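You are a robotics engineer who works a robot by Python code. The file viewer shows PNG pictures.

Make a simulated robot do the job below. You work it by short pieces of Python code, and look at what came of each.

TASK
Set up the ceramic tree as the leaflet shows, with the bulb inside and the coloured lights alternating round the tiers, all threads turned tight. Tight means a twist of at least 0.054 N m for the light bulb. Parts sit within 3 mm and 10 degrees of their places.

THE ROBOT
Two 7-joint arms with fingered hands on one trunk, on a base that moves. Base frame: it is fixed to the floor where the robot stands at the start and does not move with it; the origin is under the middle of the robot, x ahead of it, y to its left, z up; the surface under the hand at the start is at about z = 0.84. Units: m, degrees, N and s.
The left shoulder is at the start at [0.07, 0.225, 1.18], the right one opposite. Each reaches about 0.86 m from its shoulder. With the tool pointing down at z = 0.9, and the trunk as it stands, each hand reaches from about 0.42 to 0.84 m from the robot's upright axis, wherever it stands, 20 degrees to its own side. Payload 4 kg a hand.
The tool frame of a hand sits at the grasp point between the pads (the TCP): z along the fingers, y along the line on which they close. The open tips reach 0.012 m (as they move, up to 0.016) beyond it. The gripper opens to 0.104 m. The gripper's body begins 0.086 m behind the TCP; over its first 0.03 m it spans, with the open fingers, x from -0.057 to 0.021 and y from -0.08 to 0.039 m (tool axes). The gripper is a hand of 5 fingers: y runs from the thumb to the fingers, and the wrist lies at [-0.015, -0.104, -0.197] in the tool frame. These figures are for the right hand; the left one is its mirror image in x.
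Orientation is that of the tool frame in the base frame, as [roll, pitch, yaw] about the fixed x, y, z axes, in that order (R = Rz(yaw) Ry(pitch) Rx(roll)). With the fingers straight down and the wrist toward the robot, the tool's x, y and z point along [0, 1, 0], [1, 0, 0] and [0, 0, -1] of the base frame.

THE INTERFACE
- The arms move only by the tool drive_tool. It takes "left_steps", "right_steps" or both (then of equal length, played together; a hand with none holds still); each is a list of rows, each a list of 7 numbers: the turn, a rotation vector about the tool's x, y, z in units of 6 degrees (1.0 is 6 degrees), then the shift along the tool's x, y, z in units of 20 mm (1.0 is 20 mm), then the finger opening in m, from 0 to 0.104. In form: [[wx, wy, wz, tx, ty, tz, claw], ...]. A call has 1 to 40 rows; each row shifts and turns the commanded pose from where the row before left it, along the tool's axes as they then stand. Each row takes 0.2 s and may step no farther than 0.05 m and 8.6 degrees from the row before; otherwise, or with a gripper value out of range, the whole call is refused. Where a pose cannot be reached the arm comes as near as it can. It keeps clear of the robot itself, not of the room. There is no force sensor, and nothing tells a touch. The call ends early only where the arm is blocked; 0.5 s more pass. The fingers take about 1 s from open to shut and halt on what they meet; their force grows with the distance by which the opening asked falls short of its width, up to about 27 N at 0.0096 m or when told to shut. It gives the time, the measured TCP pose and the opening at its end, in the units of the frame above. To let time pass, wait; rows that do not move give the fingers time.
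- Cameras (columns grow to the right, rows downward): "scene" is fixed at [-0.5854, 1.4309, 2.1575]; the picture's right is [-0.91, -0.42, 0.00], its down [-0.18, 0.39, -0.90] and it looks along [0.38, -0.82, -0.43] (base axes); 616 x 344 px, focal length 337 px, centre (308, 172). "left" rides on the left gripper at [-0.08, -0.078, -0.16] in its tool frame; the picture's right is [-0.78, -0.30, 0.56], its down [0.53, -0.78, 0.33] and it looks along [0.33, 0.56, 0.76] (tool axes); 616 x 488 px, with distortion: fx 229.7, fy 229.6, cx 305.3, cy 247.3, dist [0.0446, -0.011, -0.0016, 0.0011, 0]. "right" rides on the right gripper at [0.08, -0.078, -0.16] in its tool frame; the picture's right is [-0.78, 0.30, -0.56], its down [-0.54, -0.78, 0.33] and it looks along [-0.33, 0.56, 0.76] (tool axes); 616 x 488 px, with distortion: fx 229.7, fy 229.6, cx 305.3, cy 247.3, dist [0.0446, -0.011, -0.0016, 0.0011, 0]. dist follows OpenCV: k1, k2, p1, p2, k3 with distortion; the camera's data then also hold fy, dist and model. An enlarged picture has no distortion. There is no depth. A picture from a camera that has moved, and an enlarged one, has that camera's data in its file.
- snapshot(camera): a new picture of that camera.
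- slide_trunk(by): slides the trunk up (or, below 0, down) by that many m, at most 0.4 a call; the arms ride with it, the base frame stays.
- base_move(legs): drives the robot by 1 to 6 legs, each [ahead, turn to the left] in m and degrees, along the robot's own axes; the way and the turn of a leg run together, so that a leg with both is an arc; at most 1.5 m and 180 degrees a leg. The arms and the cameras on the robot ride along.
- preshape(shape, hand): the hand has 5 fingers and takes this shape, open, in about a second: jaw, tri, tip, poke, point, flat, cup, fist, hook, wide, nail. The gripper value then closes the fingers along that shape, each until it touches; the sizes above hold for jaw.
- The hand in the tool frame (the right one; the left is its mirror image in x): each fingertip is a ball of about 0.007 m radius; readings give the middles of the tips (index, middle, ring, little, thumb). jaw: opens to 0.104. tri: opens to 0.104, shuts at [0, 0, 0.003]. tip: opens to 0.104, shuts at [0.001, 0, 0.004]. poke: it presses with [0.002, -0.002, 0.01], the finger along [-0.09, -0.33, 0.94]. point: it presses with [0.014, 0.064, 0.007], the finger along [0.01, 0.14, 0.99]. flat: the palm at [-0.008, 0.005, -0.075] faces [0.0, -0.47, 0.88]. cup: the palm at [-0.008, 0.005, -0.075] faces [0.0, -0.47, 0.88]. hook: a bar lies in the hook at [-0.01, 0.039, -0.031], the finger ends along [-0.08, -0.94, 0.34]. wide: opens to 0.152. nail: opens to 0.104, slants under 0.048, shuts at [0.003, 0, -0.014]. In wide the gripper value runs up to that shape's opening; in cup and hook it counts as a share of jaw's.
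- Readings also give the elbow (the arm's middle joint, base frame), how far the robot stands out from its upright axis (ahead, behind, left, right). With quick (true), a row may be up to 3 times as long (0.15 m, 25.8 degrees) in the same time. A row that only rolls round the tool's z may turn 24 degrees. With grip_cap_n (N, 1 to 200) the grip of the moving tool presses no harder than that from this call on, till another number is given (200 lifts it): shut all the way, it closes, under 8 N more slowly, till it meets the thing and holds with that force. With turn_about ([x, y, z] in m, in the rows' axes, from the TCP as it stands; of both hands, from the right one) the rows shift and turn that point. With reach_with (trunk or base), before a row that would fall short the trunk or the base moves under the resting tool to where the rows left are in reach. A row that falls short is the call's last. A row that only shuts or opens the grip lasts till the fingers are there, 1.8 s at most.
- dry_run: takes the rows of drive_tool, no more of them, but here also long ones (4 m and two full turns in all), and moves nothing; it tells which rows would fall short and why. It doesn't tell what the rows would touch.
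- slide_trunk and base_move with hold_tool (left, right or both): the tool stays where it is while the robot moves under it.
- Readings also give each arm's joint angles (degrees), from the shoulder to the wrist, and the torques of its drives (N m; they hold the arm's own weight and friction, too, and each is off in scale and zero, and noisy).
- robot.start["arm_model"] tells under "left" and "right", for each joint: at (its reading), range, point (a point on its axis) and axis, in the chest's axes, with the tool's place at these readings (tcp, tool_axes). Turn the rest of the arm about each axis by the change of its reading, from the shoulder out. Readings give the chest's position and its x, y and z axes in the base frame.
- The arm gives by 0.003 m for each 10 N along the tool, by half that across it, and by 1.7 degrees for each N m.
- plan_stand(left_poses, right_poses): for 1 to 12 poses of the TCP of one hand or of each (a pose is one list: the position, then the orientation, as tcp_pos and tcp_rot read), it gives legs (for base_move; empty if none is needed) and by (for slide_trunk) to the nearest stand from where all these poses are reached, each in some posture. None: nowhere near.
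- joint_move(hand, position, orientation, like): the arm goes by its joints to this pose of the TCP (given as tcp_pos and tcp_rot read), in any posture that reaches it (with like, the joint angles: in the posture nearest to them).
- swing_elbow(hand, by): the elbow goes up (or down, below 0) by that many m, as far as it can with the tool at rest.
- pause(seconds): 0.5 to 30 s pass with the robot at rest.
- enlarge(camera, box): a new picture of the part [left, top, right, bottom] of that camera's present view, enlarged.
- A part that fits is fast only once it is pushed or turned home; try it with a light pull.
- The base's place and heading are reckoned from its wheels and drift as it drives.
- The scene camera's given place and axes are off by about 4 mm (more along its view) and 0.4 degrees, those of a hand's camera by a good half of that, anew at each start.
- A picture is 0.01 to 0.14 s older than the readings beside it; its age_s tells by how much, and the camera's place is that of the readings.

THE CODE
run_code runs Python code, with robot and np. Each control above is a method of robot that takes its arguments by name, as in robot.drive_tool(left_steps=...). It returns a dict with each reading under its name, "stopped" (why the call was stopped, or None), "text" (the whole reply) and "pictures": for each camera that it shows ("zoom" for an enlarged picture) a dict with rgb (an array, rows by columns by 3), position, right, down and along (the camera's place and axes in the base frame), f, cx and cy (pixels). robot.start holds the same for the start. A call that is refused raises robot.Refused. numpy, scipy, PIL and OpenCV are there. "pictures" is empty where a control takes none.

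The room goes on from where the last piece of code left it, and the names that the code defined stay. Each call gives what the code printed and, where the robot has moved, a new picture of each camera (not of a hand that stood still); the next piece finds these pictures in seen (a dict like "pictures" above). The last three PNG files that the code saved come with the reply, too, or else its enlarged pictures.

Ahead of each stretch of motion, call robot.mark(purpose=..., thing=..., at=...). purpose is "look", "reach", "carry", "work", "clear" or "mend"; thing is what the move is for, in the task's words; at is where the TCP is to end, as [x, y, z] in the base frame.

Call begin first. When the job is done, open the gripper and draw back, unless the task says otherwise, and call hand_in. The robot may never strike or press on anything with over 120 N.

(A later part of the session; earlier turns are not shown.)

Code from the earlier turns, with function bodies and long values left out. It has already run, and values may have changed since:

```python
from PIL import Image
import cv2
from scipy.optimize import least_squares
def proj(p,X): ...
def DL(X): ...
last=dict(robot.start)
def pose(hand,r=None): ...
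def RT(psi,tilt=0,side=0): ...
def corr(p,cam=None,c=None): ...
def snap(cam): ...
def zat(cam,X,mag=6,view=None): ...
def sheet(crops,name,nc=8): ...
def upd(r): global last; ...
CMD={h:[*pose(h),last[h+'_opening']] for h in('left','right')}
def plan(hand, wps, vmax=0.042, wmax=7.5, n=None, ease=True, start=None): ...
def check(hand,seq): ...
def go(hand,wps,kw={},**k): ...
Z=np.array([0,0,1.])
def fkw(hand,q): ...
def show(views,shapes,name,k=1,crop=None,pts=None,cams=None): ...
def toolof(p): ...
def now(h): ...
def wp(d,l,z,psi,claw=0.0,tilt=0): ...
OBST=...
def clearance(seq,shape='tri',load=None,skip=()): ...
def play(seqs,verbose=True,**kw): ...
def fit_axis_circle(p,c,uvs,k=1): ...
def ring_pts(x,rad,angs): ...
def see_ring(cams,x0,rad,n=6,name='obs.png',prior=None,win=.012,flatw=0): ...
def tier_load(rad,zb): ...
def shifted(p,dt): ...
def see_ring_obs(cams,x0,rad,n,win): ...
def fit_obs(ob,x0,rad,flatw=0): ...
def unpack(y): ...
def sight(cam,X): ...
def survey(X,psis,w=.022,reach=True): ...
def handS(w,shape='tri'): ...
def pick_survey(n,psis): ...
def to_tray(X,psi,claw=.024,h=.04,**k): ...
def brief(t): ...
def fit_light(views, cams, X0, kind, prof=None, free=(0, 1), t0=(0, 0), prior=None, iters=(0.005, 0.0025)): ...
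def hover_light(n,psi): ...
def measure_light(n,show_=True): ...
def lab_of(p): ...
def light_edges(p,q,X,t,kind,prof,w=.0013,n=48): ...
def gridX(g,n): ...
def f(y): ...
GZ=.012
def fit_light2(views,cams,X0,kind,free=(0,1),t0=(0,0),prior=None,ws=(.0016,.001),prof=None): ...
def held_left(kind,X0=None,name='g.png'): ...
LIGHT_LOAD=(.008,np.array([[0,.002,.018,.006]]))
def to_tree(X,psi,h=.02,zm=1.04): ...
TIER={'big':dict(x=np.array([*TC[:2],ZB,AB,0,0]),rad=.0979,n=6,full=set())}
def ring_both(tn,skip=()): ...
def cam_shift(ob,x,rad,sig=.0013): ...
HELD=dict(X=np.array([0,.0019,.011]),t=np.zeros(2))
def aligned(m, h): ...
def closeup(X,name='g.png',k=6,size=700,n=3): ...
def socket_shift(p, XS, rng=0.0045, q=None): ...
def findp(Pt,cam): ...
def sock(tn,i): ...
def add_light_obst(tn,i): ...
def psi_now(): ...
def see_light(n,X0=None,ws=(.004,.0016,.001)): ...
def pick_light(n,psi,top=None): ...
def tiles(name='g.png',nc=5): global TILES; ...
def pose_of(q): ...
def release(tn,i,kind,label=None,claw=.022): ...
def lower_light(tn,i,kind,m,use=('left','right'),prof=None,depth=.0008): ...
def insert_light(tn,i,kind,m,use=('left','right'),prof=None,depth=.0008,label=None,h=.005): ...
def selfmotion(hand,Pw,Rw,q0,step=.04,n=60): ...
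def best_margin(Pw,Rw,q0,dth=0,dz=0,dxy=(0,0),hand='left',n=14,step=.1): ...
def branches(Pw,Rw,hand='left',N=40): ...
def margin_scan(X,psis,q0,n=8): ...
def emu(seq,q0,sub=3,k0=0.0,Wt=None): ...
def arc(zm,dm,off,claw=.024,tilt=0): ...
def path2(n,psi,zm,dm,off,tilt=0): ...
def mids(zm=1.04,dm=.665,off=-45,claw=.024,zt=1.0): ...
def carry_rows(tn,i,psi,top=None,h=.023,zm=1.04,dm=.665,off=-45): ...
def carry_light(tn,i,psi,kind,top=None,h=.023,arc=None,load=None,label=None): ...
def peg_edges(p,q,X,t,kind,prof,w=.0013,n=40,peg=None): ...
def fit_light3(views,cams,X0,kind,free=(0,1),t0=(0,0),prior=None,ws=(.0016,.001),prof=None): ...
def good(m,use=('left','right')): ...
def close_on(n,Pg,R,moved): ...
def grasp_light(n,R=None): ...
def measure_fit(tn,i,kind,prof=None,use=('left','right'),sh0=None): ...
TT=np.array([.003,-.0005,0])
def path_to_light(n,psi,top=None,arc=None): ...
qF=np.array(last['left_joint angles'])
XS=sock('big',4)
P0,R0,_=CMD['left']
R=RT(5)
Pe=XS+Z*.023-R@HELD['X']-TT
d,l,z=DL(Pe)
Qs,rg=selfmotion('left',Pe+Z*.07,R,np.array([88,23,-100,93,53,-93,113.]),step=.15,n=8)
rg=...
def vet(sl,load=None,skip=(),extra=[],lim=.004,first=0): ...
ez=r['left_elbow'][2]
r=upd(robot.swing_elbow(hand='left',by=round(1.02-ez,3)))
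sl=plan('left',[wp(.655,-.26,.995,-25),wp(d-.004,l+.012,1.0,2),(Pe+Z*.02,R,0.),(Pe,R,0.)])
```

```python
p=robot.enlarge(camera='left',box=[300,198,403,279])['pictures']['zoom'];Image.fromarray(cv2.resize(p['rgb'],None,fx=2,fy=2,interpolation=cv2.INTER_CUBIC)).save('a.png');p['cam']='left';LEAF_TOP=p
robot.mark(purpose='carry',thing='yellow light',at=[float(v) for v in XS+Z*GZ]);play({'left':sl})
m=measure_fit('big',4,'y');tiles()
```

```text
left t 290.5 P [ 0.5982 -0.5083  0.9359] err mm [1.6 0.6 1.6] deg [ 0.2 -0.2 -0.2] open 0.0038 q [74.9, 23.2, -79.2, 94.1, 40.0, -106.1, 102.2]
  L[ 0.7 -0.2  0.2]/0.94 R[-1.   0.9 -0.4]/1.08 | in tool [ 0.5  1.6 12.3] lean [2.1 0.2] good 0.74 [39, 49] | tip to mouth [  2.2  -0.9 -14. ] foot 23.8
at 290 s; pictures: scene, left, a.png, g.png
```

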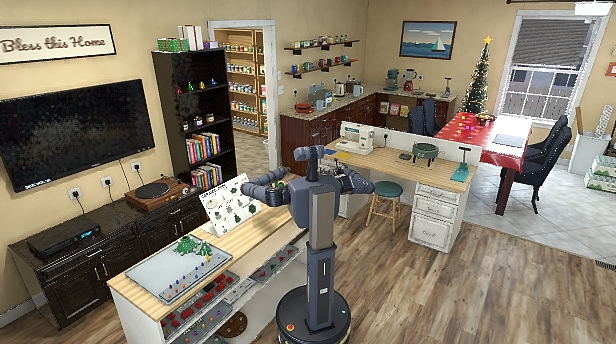

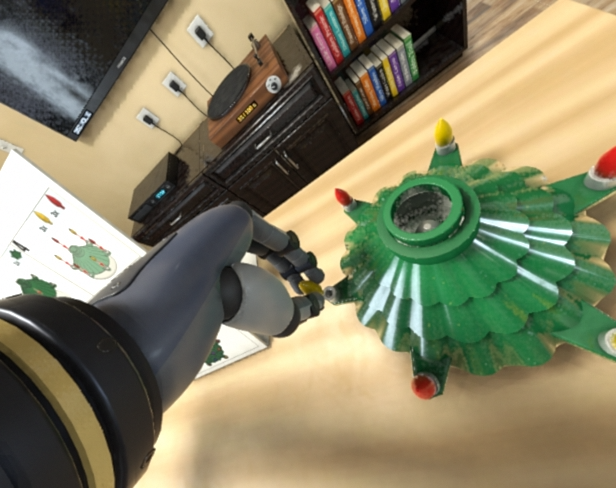

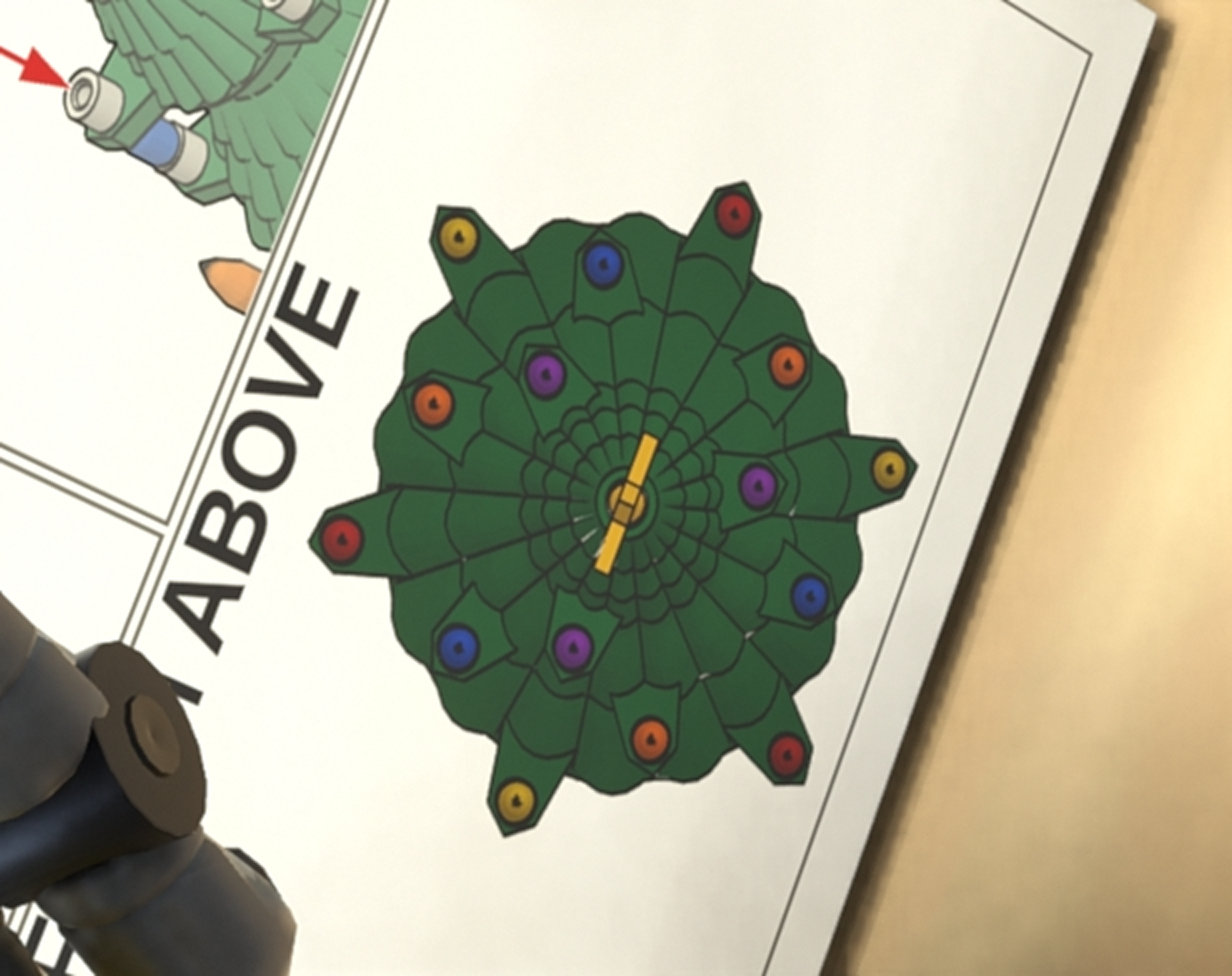

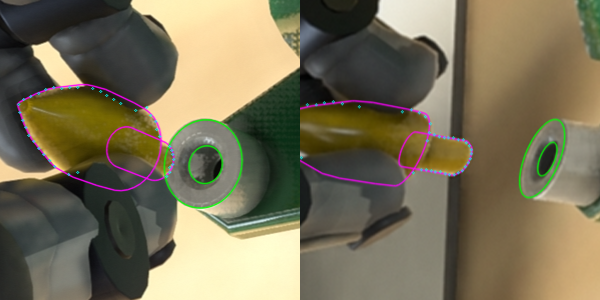

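```python
m=insert_light('big',4,'y',m);release('big',4,'y');tiles()
```

```text
L[0.1 1.  0.5]/0.67 R[-1.   0.9 -0.3]/0.97 | in tool [ 0.9  1.9 13.2] lean [0.5 0.3] good 0.74 [37, 43] | tip to mouth [ 0.9  0.2 -4.4] foot 14.2
  foot by arm -0.2 by picture -0.5 0.69 F [-0.3 -0.2 -1.9]
left t 294.4 P [ 0.5997 -0.5107  0.912 ] err mm [ 1.  -1.   0.2] deg [ 0.2 -0.1 -0.3] open 0.0205 q [72.9, 22.5, -81.3, 93.2, 36.5, -104.8, 103.2]
at 294 s; pictures: scene, left, g.png
```

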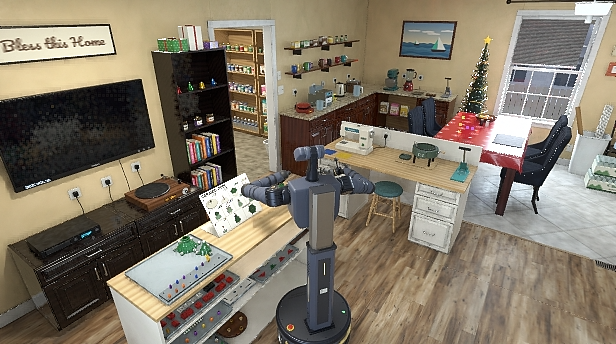

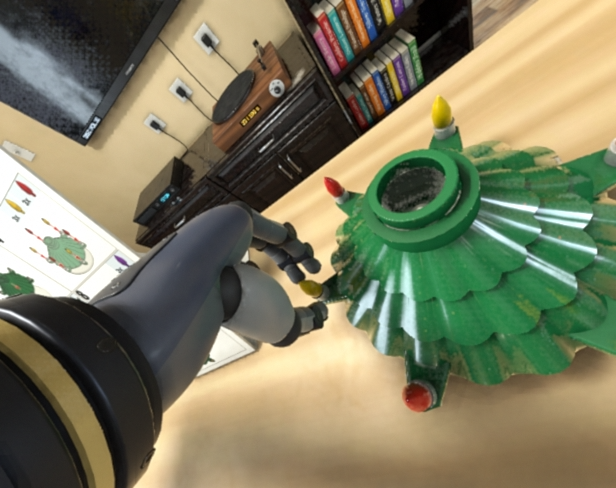

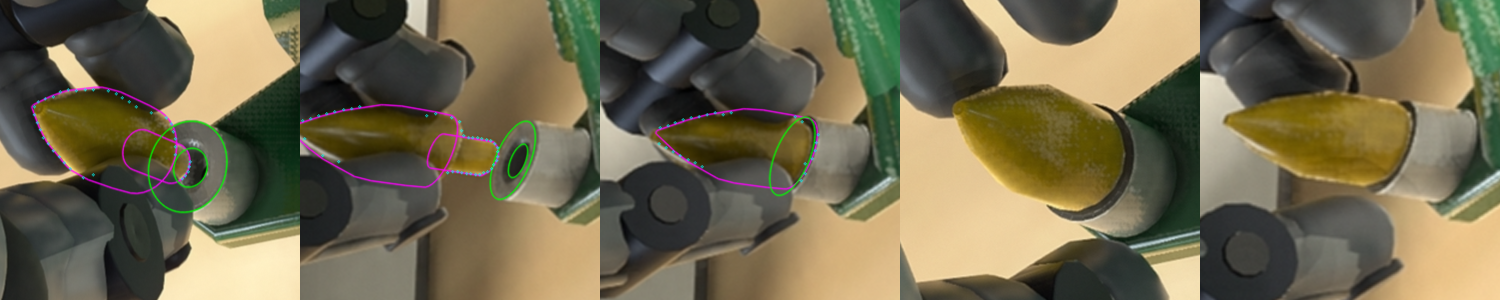

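```python
import linecache
ks=[k for k in linecache.cache if k.startswith('code')]
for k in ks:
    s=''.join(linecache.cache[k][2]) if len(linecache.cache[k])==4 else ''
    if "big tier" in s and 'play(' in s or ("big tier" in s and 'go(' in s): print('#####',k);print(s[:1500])
print(OBST['mid'],OBST['top'])
```

```text
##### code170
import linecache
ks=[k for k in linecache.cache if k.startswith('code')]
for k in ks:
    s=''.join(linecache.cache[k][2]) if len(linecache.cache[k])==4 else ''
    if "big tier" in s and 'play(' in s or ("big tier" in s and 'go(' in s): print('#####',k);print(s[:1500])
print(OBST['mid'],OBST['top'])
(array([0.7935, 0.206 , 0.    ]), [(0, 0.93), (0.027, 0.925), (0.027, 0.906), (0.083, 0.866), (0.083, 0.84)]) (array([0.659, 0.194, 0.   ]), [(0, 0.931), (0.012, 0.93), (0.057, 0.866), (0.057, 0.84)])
at 294 s; pictures: none, as the robot has not moved
```

```python
print(ks)
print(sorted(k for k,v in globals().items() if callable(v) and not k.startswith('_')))
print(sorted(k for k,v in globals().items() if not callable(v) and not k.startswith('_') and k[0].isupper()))
p=zat('scene',np.array([.73,.2,.88]),6)
prof=lambda o:[(z,max(r,1e-4)) for r,z in o[1]]
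show([p],[(prof(OBST['mid']),OBST['mid'][0],np.zeros(2)),(prof(OBST['top']),OBST['top'][0],np.zeros(2))],'a.png',k=2)
```

```text
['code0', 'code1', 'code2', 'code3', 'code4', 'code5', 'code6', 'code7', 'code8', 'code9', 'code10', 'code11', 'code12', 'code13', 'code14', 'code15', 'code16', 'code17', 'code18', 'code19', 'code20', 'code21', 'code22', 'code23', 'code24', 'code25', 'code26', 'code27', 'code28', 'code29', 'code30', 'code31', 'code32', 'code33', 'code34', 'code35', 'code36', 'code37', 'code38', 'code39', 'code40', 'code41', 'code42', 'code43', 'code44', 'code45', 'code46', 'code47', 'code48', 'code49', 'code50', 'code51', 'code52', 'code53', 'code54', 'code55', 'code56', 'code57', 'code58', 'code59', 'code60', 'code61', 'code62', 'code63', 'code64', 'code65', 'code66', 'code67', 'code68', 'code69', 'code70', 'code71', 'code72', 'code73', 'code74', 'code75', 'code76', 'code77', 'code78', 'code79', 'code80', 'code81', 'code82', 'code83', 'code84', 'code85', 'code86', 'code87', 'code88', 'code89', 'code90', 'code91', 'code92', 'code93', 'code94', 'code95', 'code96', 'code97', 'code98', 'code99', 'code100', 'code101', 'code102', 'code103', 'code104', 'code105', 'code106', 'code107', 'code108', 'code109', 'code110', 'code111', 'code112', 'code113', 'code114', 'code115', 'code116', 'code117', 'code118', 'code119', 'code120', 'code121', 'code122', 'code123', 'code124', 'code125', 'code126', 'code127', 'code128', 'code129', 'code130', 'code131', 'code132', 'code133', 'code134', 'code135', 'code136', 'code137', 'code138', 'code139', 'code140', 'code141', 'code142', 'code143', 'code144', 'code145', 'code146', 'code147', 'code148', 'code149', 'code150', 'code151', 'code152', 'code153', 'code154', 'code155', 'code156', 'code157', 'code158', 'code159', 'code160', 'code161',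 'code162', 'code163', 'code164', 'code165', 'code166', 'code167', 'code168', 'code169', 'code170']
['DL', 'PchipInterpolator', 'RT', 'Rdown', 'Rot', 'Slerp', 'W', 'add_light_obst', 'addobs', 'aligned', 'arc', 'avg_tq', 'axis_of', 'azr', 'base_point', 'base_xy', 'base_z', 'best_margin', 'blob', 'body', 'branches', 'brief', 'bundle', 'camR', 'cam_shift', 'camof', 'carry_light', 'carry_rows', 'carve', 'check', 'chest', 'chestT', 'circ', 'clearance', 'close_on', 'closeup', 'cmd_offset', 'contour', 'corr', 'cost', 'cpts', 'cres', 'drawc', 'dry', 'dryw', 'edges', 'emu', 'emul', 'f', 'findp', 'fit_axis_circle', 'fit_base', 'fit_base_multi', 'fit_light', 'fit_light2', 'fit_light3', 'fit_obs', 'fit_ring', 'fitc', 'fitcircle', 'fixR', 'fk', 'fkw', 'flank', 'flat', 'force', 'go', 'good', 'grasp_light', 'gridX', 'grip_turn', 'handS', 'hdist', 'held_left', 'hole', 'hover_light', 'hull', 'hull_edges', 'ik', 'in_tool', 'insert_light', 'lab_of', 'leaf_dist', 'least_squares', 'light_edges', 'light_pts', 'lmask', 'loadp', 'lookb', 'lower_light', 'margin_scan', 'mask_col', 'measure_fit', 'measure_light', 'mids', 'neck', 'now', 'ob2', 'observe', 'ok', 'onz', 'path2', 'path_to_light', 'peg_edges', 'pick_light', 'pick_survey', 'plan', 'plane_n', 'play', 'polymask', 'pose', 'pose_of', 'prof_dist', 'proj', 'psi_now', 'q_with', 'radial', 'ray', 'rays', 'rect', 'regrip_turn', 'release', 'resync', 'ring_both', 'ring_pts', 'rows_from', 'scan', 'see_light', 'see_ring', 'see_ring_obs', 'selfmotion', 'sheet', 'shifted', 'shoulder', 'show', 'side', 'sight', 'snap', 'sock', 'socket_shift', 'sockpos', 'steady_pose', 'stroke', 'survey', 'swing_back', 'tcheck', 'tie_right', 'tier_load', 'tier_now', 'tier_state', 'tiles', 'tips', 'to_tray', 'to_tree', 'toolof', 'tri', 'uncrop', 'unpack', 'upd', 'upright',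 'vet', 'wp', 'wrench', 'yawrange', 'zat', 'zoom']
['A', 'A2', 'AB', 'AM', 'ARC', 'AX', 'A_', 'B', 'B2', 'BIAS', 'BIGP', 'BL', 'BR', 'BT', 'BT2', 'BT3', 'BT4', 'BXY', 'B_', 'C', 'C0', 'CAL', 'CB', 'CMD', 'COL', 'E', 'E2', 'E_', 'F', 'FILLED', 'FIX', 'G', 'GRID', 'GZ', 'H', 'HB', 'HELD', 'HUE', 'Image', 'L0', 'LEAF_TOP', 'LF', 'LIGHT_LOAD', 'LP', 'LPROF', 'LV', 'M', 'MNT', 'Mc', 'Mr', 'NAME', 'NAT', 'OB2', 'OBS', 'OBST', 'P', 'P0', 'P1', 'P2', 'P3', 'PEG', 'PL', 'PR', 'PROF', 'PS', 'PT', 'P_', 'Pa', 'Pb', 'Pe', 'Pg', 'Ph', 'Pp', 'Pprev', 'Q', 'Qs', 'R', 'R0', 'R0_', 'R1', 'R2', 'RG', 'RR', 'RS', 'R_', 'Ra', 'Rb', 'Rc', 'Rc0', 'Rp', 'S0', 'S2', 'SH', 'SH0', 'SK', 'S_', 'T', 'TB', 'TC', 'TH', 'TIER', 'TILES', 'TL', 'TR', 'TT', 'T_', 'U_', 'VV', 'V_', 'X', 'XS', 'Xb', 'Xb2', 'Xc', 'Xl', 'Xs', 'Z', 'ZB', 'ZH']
at 294 s; pictures: a.png
```

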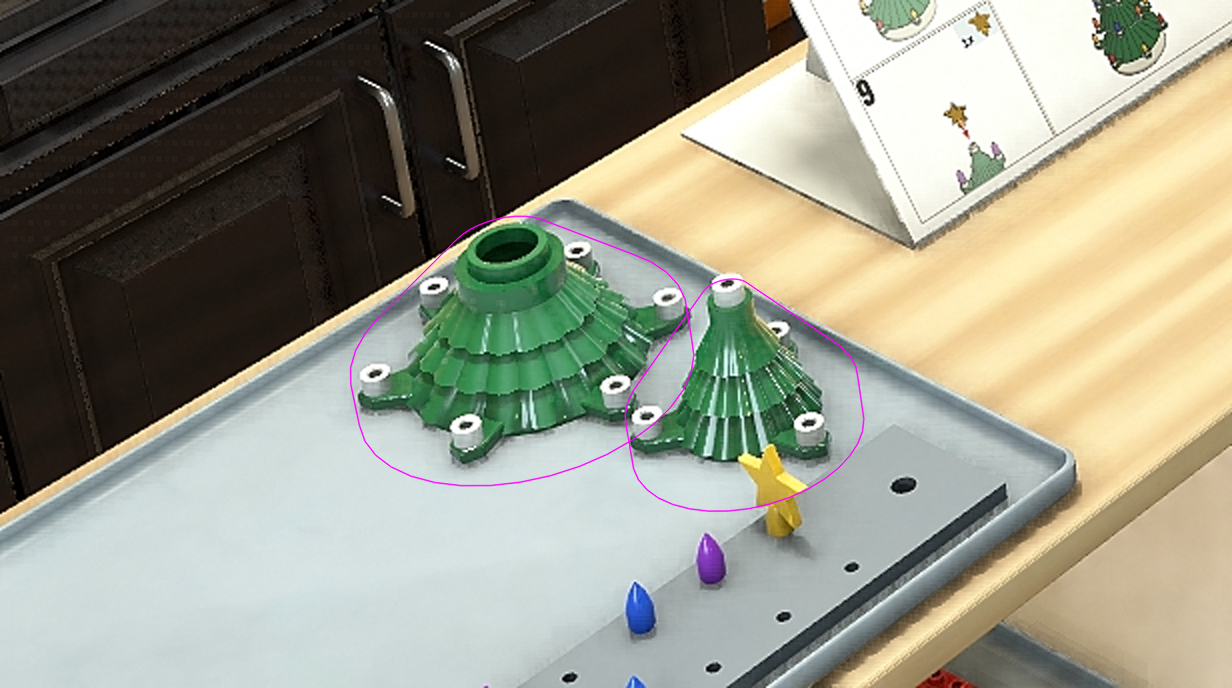

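```python
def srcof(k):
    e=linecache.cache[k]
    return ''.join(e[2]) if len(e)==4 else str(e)
hits=[k for k in ks if 'robot.mark' in srcof(k) and 'tier' in srcof(k).split('robot.mark')[1][:80]]
print(hits)
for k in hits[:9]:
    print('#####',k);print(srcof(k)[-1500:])
```

```text
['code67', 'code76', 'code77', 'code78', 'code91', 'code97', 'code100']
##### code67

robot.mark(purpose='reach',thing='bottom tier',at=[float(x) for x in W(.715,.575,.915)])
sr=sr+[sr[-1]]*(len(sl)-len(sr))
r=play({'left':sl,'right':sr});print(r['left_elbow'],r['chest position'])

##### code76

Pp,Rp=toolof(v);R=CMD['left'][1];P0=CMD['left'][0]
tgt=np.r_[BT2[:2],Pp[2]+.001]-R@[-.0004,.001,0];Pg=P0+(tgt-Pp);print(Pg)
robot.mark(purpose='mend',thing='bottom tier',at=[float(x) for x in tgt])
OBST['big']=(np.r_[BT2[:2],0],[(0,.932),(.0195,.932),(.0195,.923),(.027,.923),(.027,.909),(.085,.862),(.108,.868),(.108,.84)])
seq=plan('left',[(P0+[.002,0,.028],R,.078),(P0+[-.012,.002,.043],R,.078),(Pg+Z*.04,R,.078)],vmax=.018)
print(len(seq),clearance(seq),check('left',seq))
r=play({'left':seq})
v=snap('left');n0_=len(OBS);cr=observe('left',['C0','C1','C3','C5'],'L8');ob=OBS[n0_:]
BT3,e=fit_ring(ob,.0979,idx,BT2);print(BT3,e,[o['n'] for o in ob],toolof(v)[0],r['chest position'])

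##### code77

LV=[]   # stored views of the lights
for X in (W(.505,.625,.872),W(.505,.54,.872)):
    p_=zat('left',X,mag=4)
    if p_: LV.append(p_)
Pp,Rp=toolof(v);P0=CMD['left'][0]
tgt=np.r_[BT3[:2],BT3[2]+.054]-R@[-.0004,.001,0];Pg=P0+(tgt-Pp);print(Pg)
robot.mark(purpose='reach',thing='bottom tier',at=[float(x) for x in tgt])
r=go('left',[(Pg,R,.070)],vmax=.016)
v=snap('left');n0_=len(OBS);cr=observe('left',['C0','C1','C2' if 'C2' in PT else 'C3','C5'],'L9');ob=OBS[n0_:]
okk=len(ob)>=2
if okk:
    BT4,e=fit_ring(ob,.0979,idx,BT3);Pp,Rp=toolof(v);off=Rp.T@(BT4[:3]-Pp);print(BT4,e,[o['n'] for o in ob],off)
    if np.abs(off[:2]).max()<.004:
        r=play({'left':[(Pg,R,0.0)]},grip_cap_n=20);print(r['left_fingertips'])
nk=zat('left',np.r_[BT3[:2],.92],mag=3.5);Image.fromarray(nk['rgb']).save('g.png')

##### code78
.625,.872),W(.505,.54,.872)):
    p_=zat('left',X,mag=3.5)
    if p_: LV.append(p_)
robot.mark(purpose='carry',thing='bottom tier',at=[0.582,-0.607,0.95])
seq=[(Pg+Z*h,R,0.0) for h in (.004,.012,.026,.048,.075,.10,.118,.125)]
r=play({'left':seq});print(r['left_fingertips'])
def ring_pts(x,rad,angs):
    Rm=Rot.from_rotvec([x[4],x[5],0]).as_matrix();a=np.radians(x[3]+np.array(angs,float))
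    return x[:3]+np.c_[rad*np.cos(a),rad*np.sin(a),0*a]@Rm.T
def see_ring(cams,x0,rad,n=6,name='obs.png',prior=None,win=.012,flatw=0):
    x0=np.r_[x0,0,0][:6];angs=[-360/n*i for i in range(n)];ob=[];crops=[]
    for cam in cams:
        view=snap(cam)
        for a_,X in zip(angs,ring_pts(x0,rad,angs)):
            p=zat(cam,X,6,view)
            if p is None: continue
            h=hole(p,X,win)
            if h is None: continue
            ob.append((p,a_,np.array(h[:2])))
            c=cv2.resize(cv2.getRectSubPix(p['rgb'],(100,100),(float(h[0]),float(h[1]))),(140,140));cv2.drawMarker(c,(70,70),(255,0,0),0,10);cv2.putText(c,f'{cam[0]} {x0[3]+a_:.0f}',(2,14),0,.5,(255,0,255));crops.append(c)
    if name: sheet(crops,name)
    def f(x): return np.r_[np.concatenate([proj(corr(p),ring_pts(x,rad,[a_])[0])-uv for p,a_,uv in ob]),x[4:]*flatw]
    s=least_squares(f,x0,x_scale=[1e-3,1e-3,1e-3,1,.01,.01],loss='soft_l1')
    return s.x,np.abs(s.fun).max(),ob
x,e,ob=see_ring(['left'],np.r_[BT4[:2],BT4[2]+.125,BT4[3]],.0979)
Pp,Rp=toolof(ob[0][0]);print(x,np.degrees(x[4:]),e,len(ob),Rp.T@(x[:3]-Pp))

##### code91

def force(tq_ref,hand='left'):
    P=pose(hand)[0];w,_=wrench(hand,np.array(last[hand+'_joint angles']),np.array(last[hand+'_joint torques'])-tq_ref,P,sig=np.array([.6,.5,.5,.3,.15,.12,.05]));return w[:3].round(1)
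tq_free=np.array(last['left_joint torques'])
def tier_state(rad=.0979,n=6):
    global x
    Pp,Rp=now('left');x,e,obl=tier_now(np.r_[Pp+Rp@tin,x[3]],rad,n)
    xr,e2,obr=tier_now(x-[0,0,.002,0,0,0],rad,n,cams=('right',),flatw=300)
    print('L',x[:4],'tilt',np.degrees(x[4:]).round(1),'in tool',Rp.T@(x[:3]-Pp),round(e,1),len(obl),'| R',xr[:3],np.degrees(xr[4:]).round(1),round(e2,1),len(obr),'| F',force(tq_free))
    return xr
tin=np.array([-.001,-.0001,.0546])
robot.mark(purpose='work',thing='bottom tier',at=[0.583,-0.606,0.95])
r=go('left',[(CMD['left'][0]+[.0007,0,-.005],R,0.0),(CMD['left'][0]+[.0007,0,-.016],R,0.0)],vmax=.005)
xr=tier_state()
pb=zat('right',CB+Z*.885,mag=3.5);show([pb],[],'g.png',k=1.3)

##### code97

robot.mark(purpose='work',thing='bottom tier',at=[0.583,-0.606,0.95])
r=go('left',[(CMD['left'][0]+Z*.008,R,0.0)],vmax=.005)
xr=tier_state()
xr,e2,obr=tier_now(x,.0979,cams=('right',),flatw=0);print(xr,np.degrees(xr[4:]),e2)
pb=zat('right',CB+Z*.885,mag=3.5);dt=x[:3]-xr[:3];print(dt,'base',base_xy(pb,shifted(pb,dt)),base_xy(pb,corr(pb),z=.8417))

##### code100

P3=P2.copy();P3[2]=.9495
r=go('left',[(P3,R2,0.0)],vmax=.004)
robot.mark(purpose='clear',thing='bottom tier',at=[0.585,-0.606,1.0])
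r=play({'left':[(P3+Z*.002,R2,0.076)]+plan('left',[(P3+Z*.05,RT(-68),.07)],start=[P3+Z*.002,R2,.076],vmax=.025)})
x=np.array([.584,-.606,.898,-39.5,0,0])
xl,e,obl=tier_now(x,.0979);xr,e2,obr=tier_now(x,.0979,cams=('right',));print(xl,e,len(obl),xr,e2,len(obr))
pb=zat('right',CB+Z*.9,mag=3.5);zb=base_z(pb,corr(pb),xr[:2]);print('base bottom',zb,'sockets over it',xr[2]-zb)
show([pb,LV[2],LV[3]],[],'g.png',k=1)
at 294 s; pictures: none, as the robot has not moved
```

```python
xm,e,ob=see_ring(['scene'],[.7935,.206,.863,-9.5],.073,6,name=None,win=.014,flatw=3000);print(xm,e,len(ob),DL(xm[:3]))
qFl=np.array([164.0,146.5,-61.3,82.5,33.3,-100.0,-54.2]);qNat=np.array([-38.5,9.2,101.8,114.0,50.6,-86.4,-9.2])
Xg=np.array([.7935,.206,.917])
print('flipped',margin_scan(Xg,(52,22,-8),qFl,n=10));print('natural',margin_scan(Xg,(52,22,-8),qNat,n=10))
Xg2=np.array([.659,.194,.91]);print(DL(Xg2))
print('top flipped',margin_scan(Xg2,(60,30,0,-30),qFl,n=10));print('top natural',margin_scan(Xg2,(60,30,0,-30),qNat,n=10))
qTr=np.array(last['left_joint angles']);Xp=np.r_[TIER['big']['x'][:2],1.027]
print('tree',margin_scan(Xp,(-8,-38,-68,-98,-128),qTr,n=10))
```

```text
[ 0.7961  0.2012  0.8657 -9.4895 -0.     -0.    ] 0.26811129970360525 6 [0.7519 0.3299 0.8657]
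flipped ('52:8(j1) 22:19(j2) -8:25(j2)', array([ 74.8524, 122.1891, -99.2609,  83.9663, 115.3878, -33.6804, -22.7358]))
natural ('52:27(j1) 22:34(j1) -8:34(j1)', array([-31.606 ,  46.8718,  75.6784,  83.965 ,  62.0045, -80.3919, -23.9706]))
[0.6179 0.3001 0.91  ]
top flipped ('60:-9(j2) 30:-4(j2) 0:4(j2) -30:10(j2)', array([  63.0707,  137.4875, -105.0712,  100.6801,  151.4501,  -32.5167,  -73.2116]))
top natural ('60:17(j6) 30:22(j4) 0:28(j6) -30:23(j6)', array([-41.5196,  30.8452,  86.4523, 100.676 ,  78.406 , -91.6817, -44.1058]))
tree ('-8:32(j2) -38:43(j2) -68:48(j2) -98:46(j2) -128:37(j2)', array([ 94.1301,  13.5044, -90.4152,  44.9952, 125.2987, -75.6208, -64.1241]))
at 294 s; pictures: 1925_zoom.png, 1926_zoom.png, 1927_zoom.png
```

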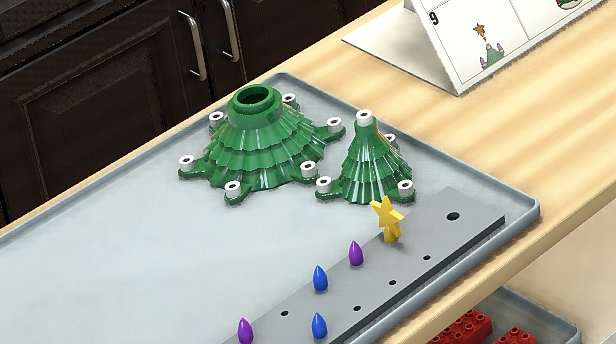

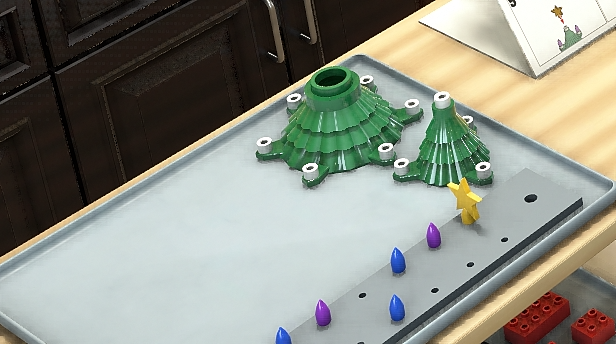

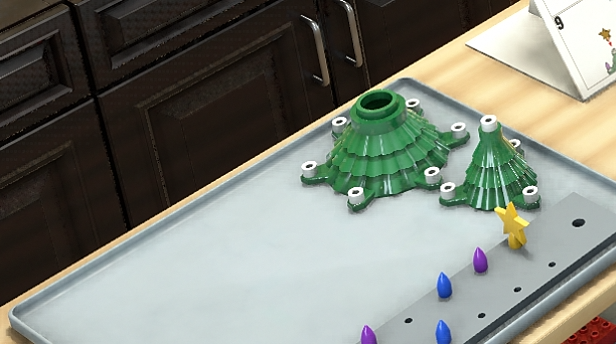

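```python
XM=np.array([.7945,.204,.863]);PSM=0.
def to_mid(zm,dm,psm):
    P0,R0,_=CMD['left'];d0,l0,z0=DL(P0);d,l,_=DL(XM)
    return plan('left',[(P0+Z*.03,R0,.024),wp(d0-.003,l0+.02,z0+.09,psi_now()-4,.03),wp(dm,-.24,zm-.01,psm,.06),wp(dm,-.02,zm,psm,.074),wp(dm+.02,.22,zm-.01,(psm+PSM)/2,.074),wp(d-.005,l-.008,1.02,PSM,.074),wp(d,l,.985,PSM,.074)])
XT=TIER['big']['x'][:2];MID_LOAD=(.05,tier_load(.083,.076))
def mid_back(start,zm,dm,psm):
    P0,R0,_=start;d0,l0,z0=DL(P0);d,l,_=DL(np.r_[XT,0])
    up=[(P0+Z*h,R0,0.0) for h in(.004,.012,.026,.048,.075)]
    return up+plan('left',[wp(d0-.02,l0,1.04,PSM-2),wp(dm+.02,.22,zm,(psm+PSM)/2),wp(dm,0,zm,psm),wp(dm+.01,-.28,zm,(psm+PSM-61)/2),wp(d-.004,l+.012,1.095,PSM-60),wp(d,l,1.07,PSM-61)],start=up[-1],vmax=.036,wmax=5)
for zm,dm,psm in((1.08,.65,-25),(1.08,.66,-15),(1.10,.64,-30),(1.10,.66,-15)):
    sl=to_mid(zm,dm,psm);dn=(XM+Z*.053,RT(PSM),.07);o=emu(sl+[dn],np.array(last['left_joint angles']))
    print(zm,dm,psm,len(sl),check('left',sl+[dn])[:70],o[-1][0].round(0),{k:v[0] for k,v in clearance(sl[3:]).items() if v[0]<.05})
    for zb,db,pb_ in((1.11,.61,-45),(1.12,.62,-40)):
        s2=mid_back(dn,zb,db,pb_);o2=emu(s2,o[-1][0]);cl=clearance(s2[4:],load=MID_LOAD,skip=('mid',))
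        print('     back',len(s2),round(max(e for _,e in o2)*1e3),o2[-1][0].round(0),check('left',sl+[dn]+s2)[:70],{k:v[0] for k,v in cl.items() if v[0]<.05})
```

```text
1.08 0.65 -25 24 every row is in reach [  93.  125. -103.   88.   90.  -43.   -2.] {}
     back 34 0 [ 84.  20. -65.  80.  62. -79.  29.] every row is in reach {'base': 0.03, 'top': 0.026}
     back 34 0 [ 83.  20. -63.  80.  60. -80.  29.] every row is in reach {'base': 0.03, 'top': 0.026}
1.08 0.66 -15 23 every row is in reach [  94.  125. -103.   88.   89.  -43.   -2.] {}
     back 34 0 [ 85.  21. -66.  80.  62. -78.  30.] every row is in reach {'base': 0.03, 'top': 0.026}
     back 34 0 [ 83.  20. -64.  80.  61. -80.  29.] every row is in reach {'base': 0.03, 'top': 0.026}
1.1 0.64 -30 24 every row is in reach [  95.  125. -103.   88.   89.  -44.   -2.] {}
     back 34 0 [ 85.  21. -67.  80.  63. -78.  30.] every row is in reach {'base': 0.03, 'top': 0.026}
     back 34 0 [ 84.  20. -65.  80.  61. -79.  29.] every row is in reach {'base': 0.03, 'top': 0.026}
1.1 0.66 -15 24 every row is in reach [  97.  125. -103.   88.   87.  -45.   -2.] {}
     back 34 0 [ 86.  21. -68.  80.  64. -77.  30.] every row is in reach {'base': 0.03, 'top': 0.026}
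     back 34 0 [ 85.  21. -66.  80.  62. -78.  30.] every row is in reach {'base': 0.03, 'top': 0.026}
at 294 s; pictures: scene
```

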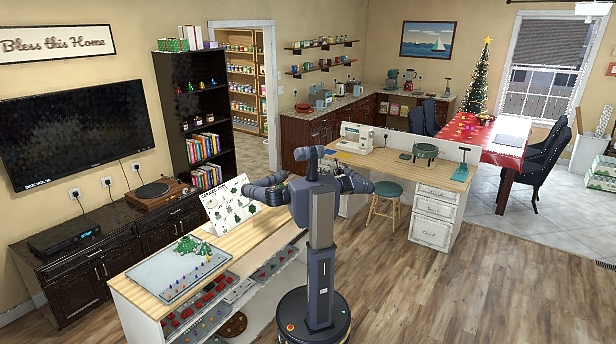

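```python
sl=to_mid(1.08,.66,-15);print(vet(sl,extra=[(XM+Z*.053,RT(PSM),.07)],lim=.003))
robot.mark(purpose='reach',thing='middle tier',at=[float(v) for v in XM+Z*.054])
r=play({'left':sl});print(r['left_elbow'],r['left_fingertips'])
xm,e,ob=see_ring(['left'],np.r_[XM,-9.5],.073,6,name='obs.png',win=.014,flatw=3000);print(xm,e,len(ob))
p=zat('left',XM+Z*.055,4);c=xm[:2]
show([p],[(np.r_[c,xm[2]+.066],.0175),(np.r_[c,xm[2]+.057],.025),(np.r_[c,xm[2]+.043],.025)],'a.png',k=2);pN=p
```

```text
0.009
left t 299.6 P [0.7962 0.201  0.9837] err mm [ 1.7 -3.  -1.3] deg [ 0.  -0.5 -0.2] open 0.0763 q [106.2, 125.8, -93.4, 89.2, 81.5, -62.2, -2.1]
[0.3903, 0.2551, 1.1311] [[-0.0087, 0.0434, 0.0051], [0.0083, 0.0435, 0.0035], [0.025, -0.0066, -0.0543], [0.0364, -0.0084, -0.0619], [-0.0002, -0.0442, 0.0033]]
[ 0.7952  0.2074  0.8658 -8.9173 -0.      0.    ] 5.505779692212087 6
at 300 s; pictures: scene, left, obs.png, a.png
```

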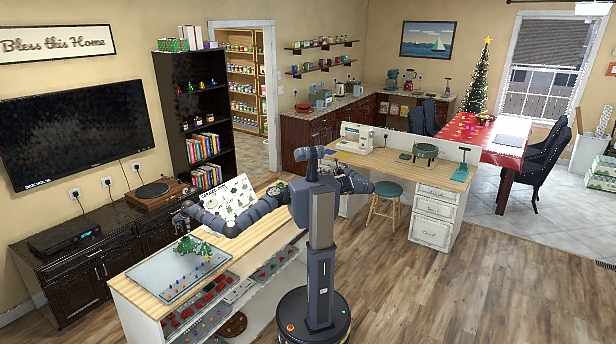

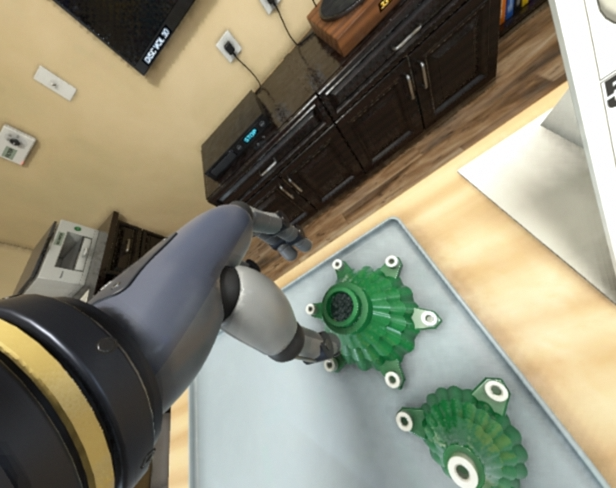

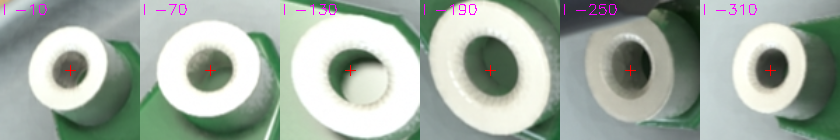

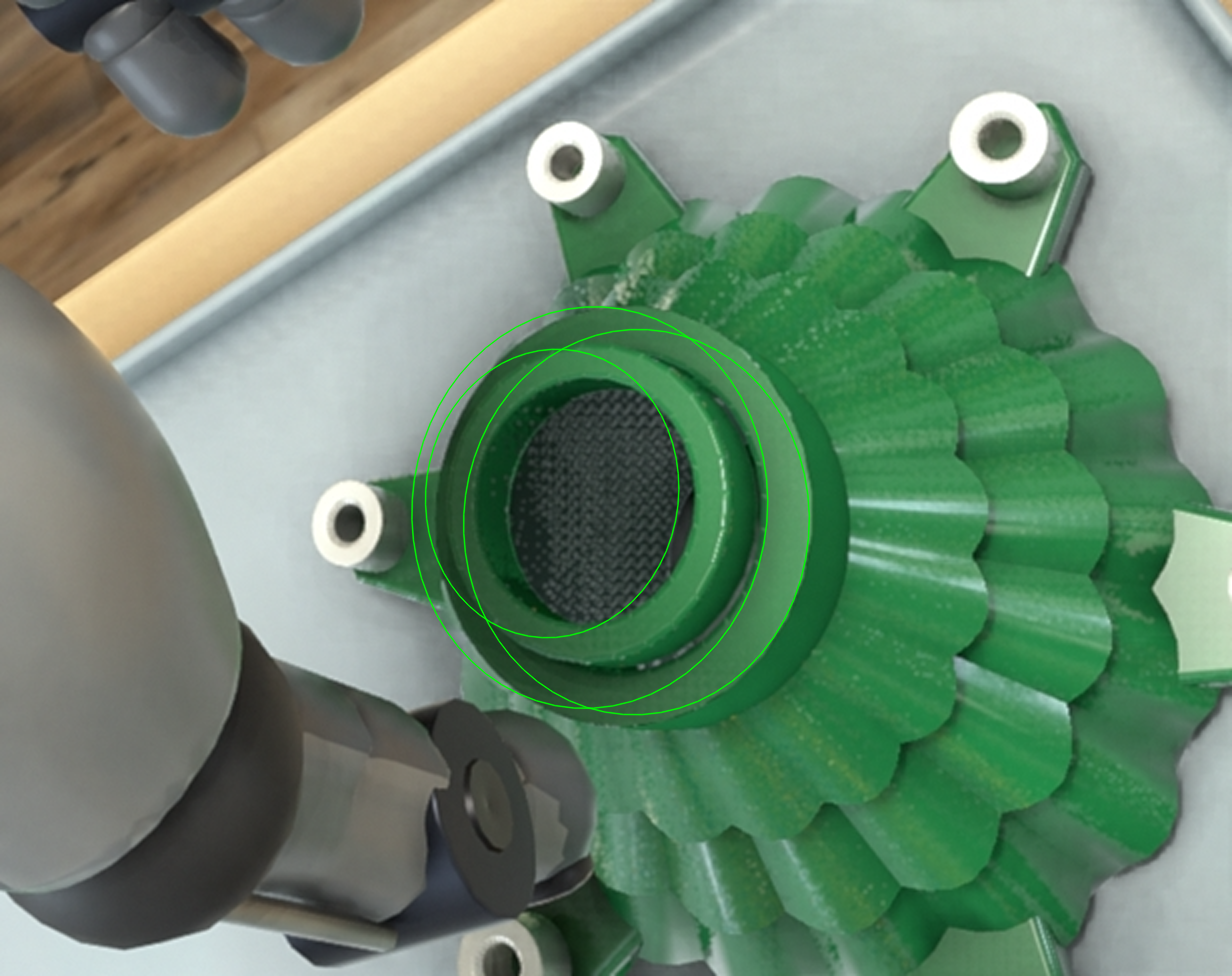

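```python
ob2_=[o for o in ob if o[1]!=-120]
xm,e=fit_obs(ob2_,xm,.073,3000);print(xm,e)
_,_,obs_=see_ring_obs(['scene'],np.r_[.7961,.2012,.8657,-9.5],.073,6,.014)
f=lambda v:np.concatenate([proj(corr(p),ring_pts(np.r_[v[:4],0,0],v[4],[a_])[0])-uv for p,a_,uv in ob2_]+[[(v[2]-.8635)/.0003]])
s=least_squares(f,np.r_[xm[:4],.073],x_scale=[1e-3,1e-3,1e-3,1,1e-3]);print('z fixed',s.x,np.abs(s.fun).max())
for c in (xm,s.x):
    print('lip',fit_axis_circle(pN,np.r_[c[:2],.92],[(447,500),(590,347),(726,510),(575,655),(690,400),(690,605)],2))
    print('ledge',fit_axis_circle(pN,np.r_[c[:2],.91],[(437,510),(605,306),(809,510),(620,716),(760,385),(760,645)],2))
xt,e,obt=see_ring(['left'],np.r_[.659,.194,.864,170.5],.048,3,name='obs.png',win=.016,flatw=3000);print(xt,e,len(obt))
pT=zat('left',np.r_[xt[:2],.89],3);Image.fromarray(pT['rgb']).save('b.png')
```

```text
[ 0.795   0.2073  0.866  -8.9987 -0.      0.    ] 0.8346998616256087
z fixed [ 0.7958  0.2079  0.8635 -9.0003  0.0737] 0.8105292621373792
lip (array([0.923 , 0.0194]), np.float64(0.0006300074713495273))
ledge (array([0.9146, 0.0263]), np.float64(0.0008587313442061234))
lip (array([0.9211, 0.0196]), np.float64(0.000638984512881427))
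ledge (array([0.9126, 0.0265]), np.float64(0.0008696701961147593))
[  0.6622   0.1929   0.868  171.7336  -0.      -0.    ] 3.979039320256561e-13 2
at 300 s; pictures: obs.png, b.png
```

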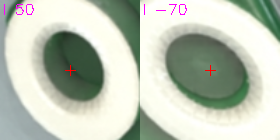

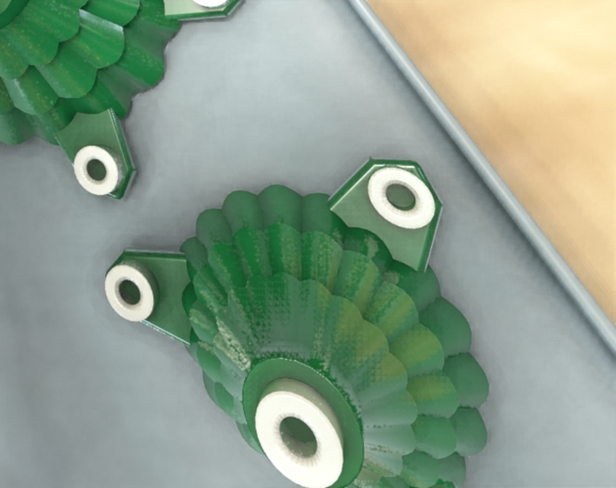

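```python
RADM=.0737;xm=np.r_[s.x[:4],0,0]
def ring_center(p,X,rad=.007):
    # socket centre by the model match, as an image point
    sh,sc=socket_shift(p,X+Z*.001,rng=.006);q=shifted(p,sh);return proj(q,X),sc
def ring_view(cam,x0,rad,n,skip=(),thr=.85,flatw=0,name=None,zfix=None):
    view=snap(cam);ob=[];scs=[];crops=[]
    for i in range(n):
        if i in skip: continue
        a1=-360/n*i;X=ring_pts(x0,rad,[a1])[0];p=zat(cam,X,6,view)
        if p is None: continue
        uv,sc=ring_center(p,X);scs.append(sc)
        c=cv2.resize(cv2.getRectSubPix(p['rgb'],(110,110),(float(uv[0]),float(uv[1]))),(150,150));cv2.drawMarker(c,(75,75),(255,0,0),0,10);cv2.putText(c,f'{cam[0]}{i} {sc}',(2,14),0,.5,(255,0,255));crops.append(c)
        if sc>thr: ob.append((p,a1,uv))
    if name: sheet(crops,name,6)
    return ob,scs,crops
def fit_ring2(ob,x0,rad,flatw=0,zfix=None):
    f=lambda x:np.r_[np.concatenate([proj(corr(p),ring_pts(x,rad,[a_])[0])-uv for p,a_,uv in ob]),x[4:]*flatw,[] if zfix is None else [(x[2]-zfix)/.0003]]
    s=least_squares(f,x0,x_scale=[1e-3,1e-3,1e-3,1,.01,.01],loss='soft_l1');return s.x,round(float(np.abs(s.fun).max()),1)
Pp,Rp=now('left');R=RT(PSM);tgt=np.r_[xm[:2],xm[2]+.0462]-R@[0,.0005,0];Pg=CMD['left'][0]+(tgt-Pp)*[.8,.8,1];Pg[2]=max(Pg[2],.9095);print(Pg)
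r=go('left',[(Pg+Z*.035,R,.074),(Pg,R,.070)],vmax=.018)
ob,scs,_=ring_view('left',xm,RADM,6,name='obs.png');x2,e=fit_ring2(ob,xm,RADM,3000);Pp,Rp=toolof(ob[0][0]);print(x2,e,scs,'in tool',Rp.T@(x2[:3]-Pp))
p=zat('left',np.r_[xm[:2],.91],3.5);show([p],[(np.r_[x2[:2],x2[2]+.0576],.0195),(np.r_[x2[:2],x2[2]+.049],.0265)],'a.png',k=1.5)
```

```text
[0.7932 0.2093 0.9097]
left t 301.1 P [0.795  0.2071 0.9114] err mm [ 1.8 -2.2  1.7] deg [ 0.  -0.4 -0.2] open 0.0701 q [110.3, 127.5, -106.2, 86.8, 80.5, -52.2, -4.5]
[ 0.7945  0.209   0.8598 -8.8671  0.      0.    ] 1.4 [0.88, 1.18, 1.26, 1.46, 1.08, 0.22] in tool [0.0011 0.0004 0.0511]
at 301 s; pictures: scene, left, obs.png, a.png
```

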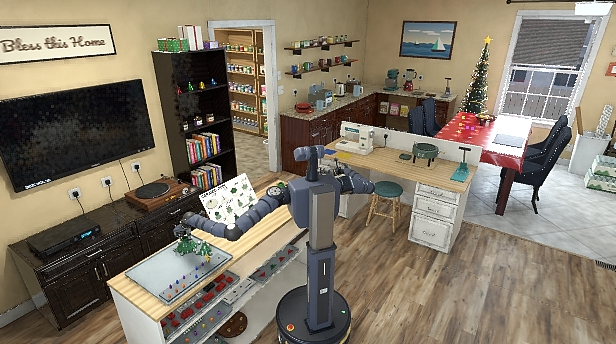

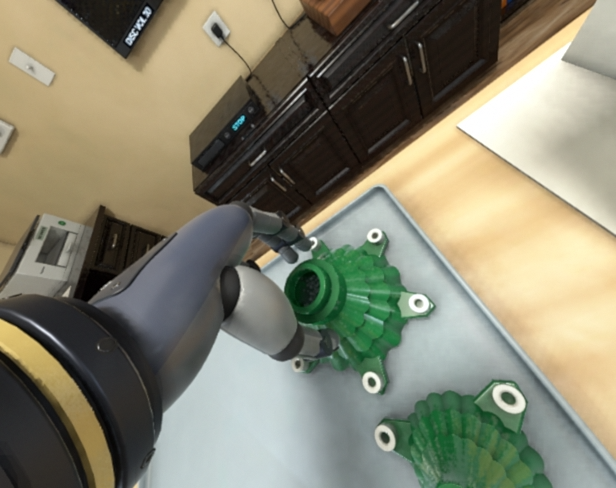

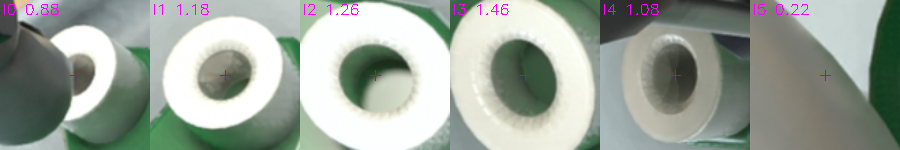

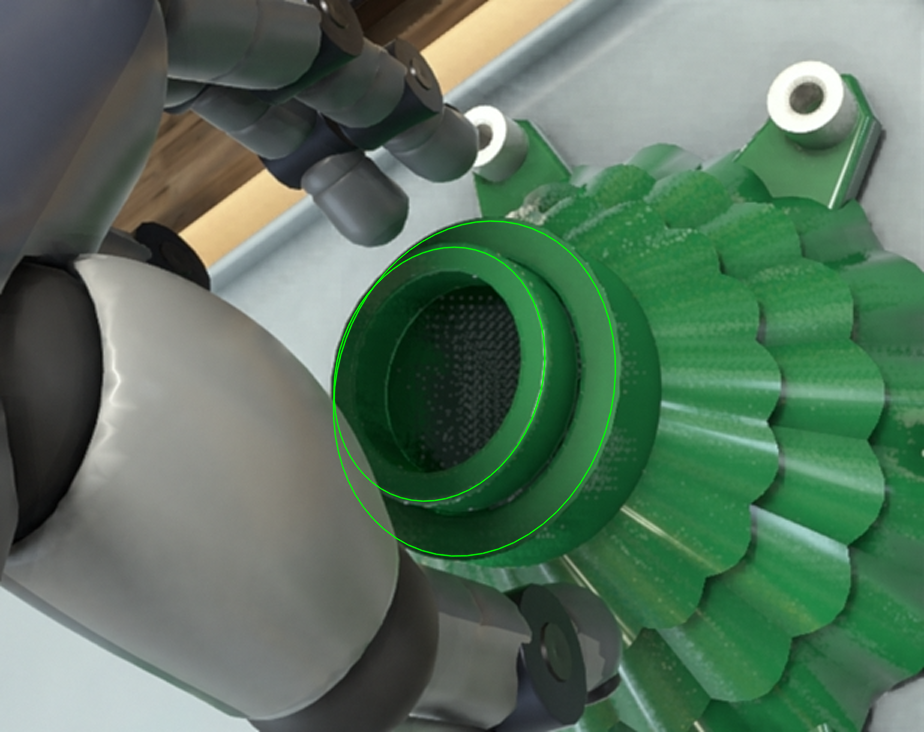

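```python
Pg=CMD['left'][0]+R@np.array([.0007,0,0])-Z*.003
r=play({'left':[(Pg,R,.066),(Pg,R,0.0)]},grip_cap_n=20);print(r['left_fingertips'])
ob,scs,_=ring_view('left',x2,RADM,6,name=None);x3,e=fit_ring2(ob,x2,RADM,300);Pp,Rp=toolof(ob[0][0]);tin=Rp.T@(x3[:3]-Pp);print(x3,np.degrees(x3[4:]),e,scs,'in tool',tin)
p=zat('left',np.r_[xm[:2],.91],3.5);show([p],[],'a.png',k=1.5)
```

```text
left t 302.8 P [0.7954 0.2089 0.909 ] err mm [ 2.1 -1.1  2.3] deg [ 0.  -0.4 -0.3] open 0.051 q [110.4, 127.4, -106.5, 86.4, 80.6, -51.9, -4.9]
[[-0.009, 0.0317, 0.0028], [0.0084, 0.0295, 0.0045], [0.0252, -0.0065, -0.0555], [0.036, -0.0073, -0.0618], [-0.0005, -0.0372, 0.0022]]
[ 0.794   0.2075  0.862  -8.799   0.0013 -0.0012] [ 0.0753 -0.0669] 1.3 [1.32, 1.2, 1.13, 1.44, 1.12, 0.23] in tool [-0.0011 -0.0011  0.0479]
at 303 s; pictures: scene, left, a.png
```

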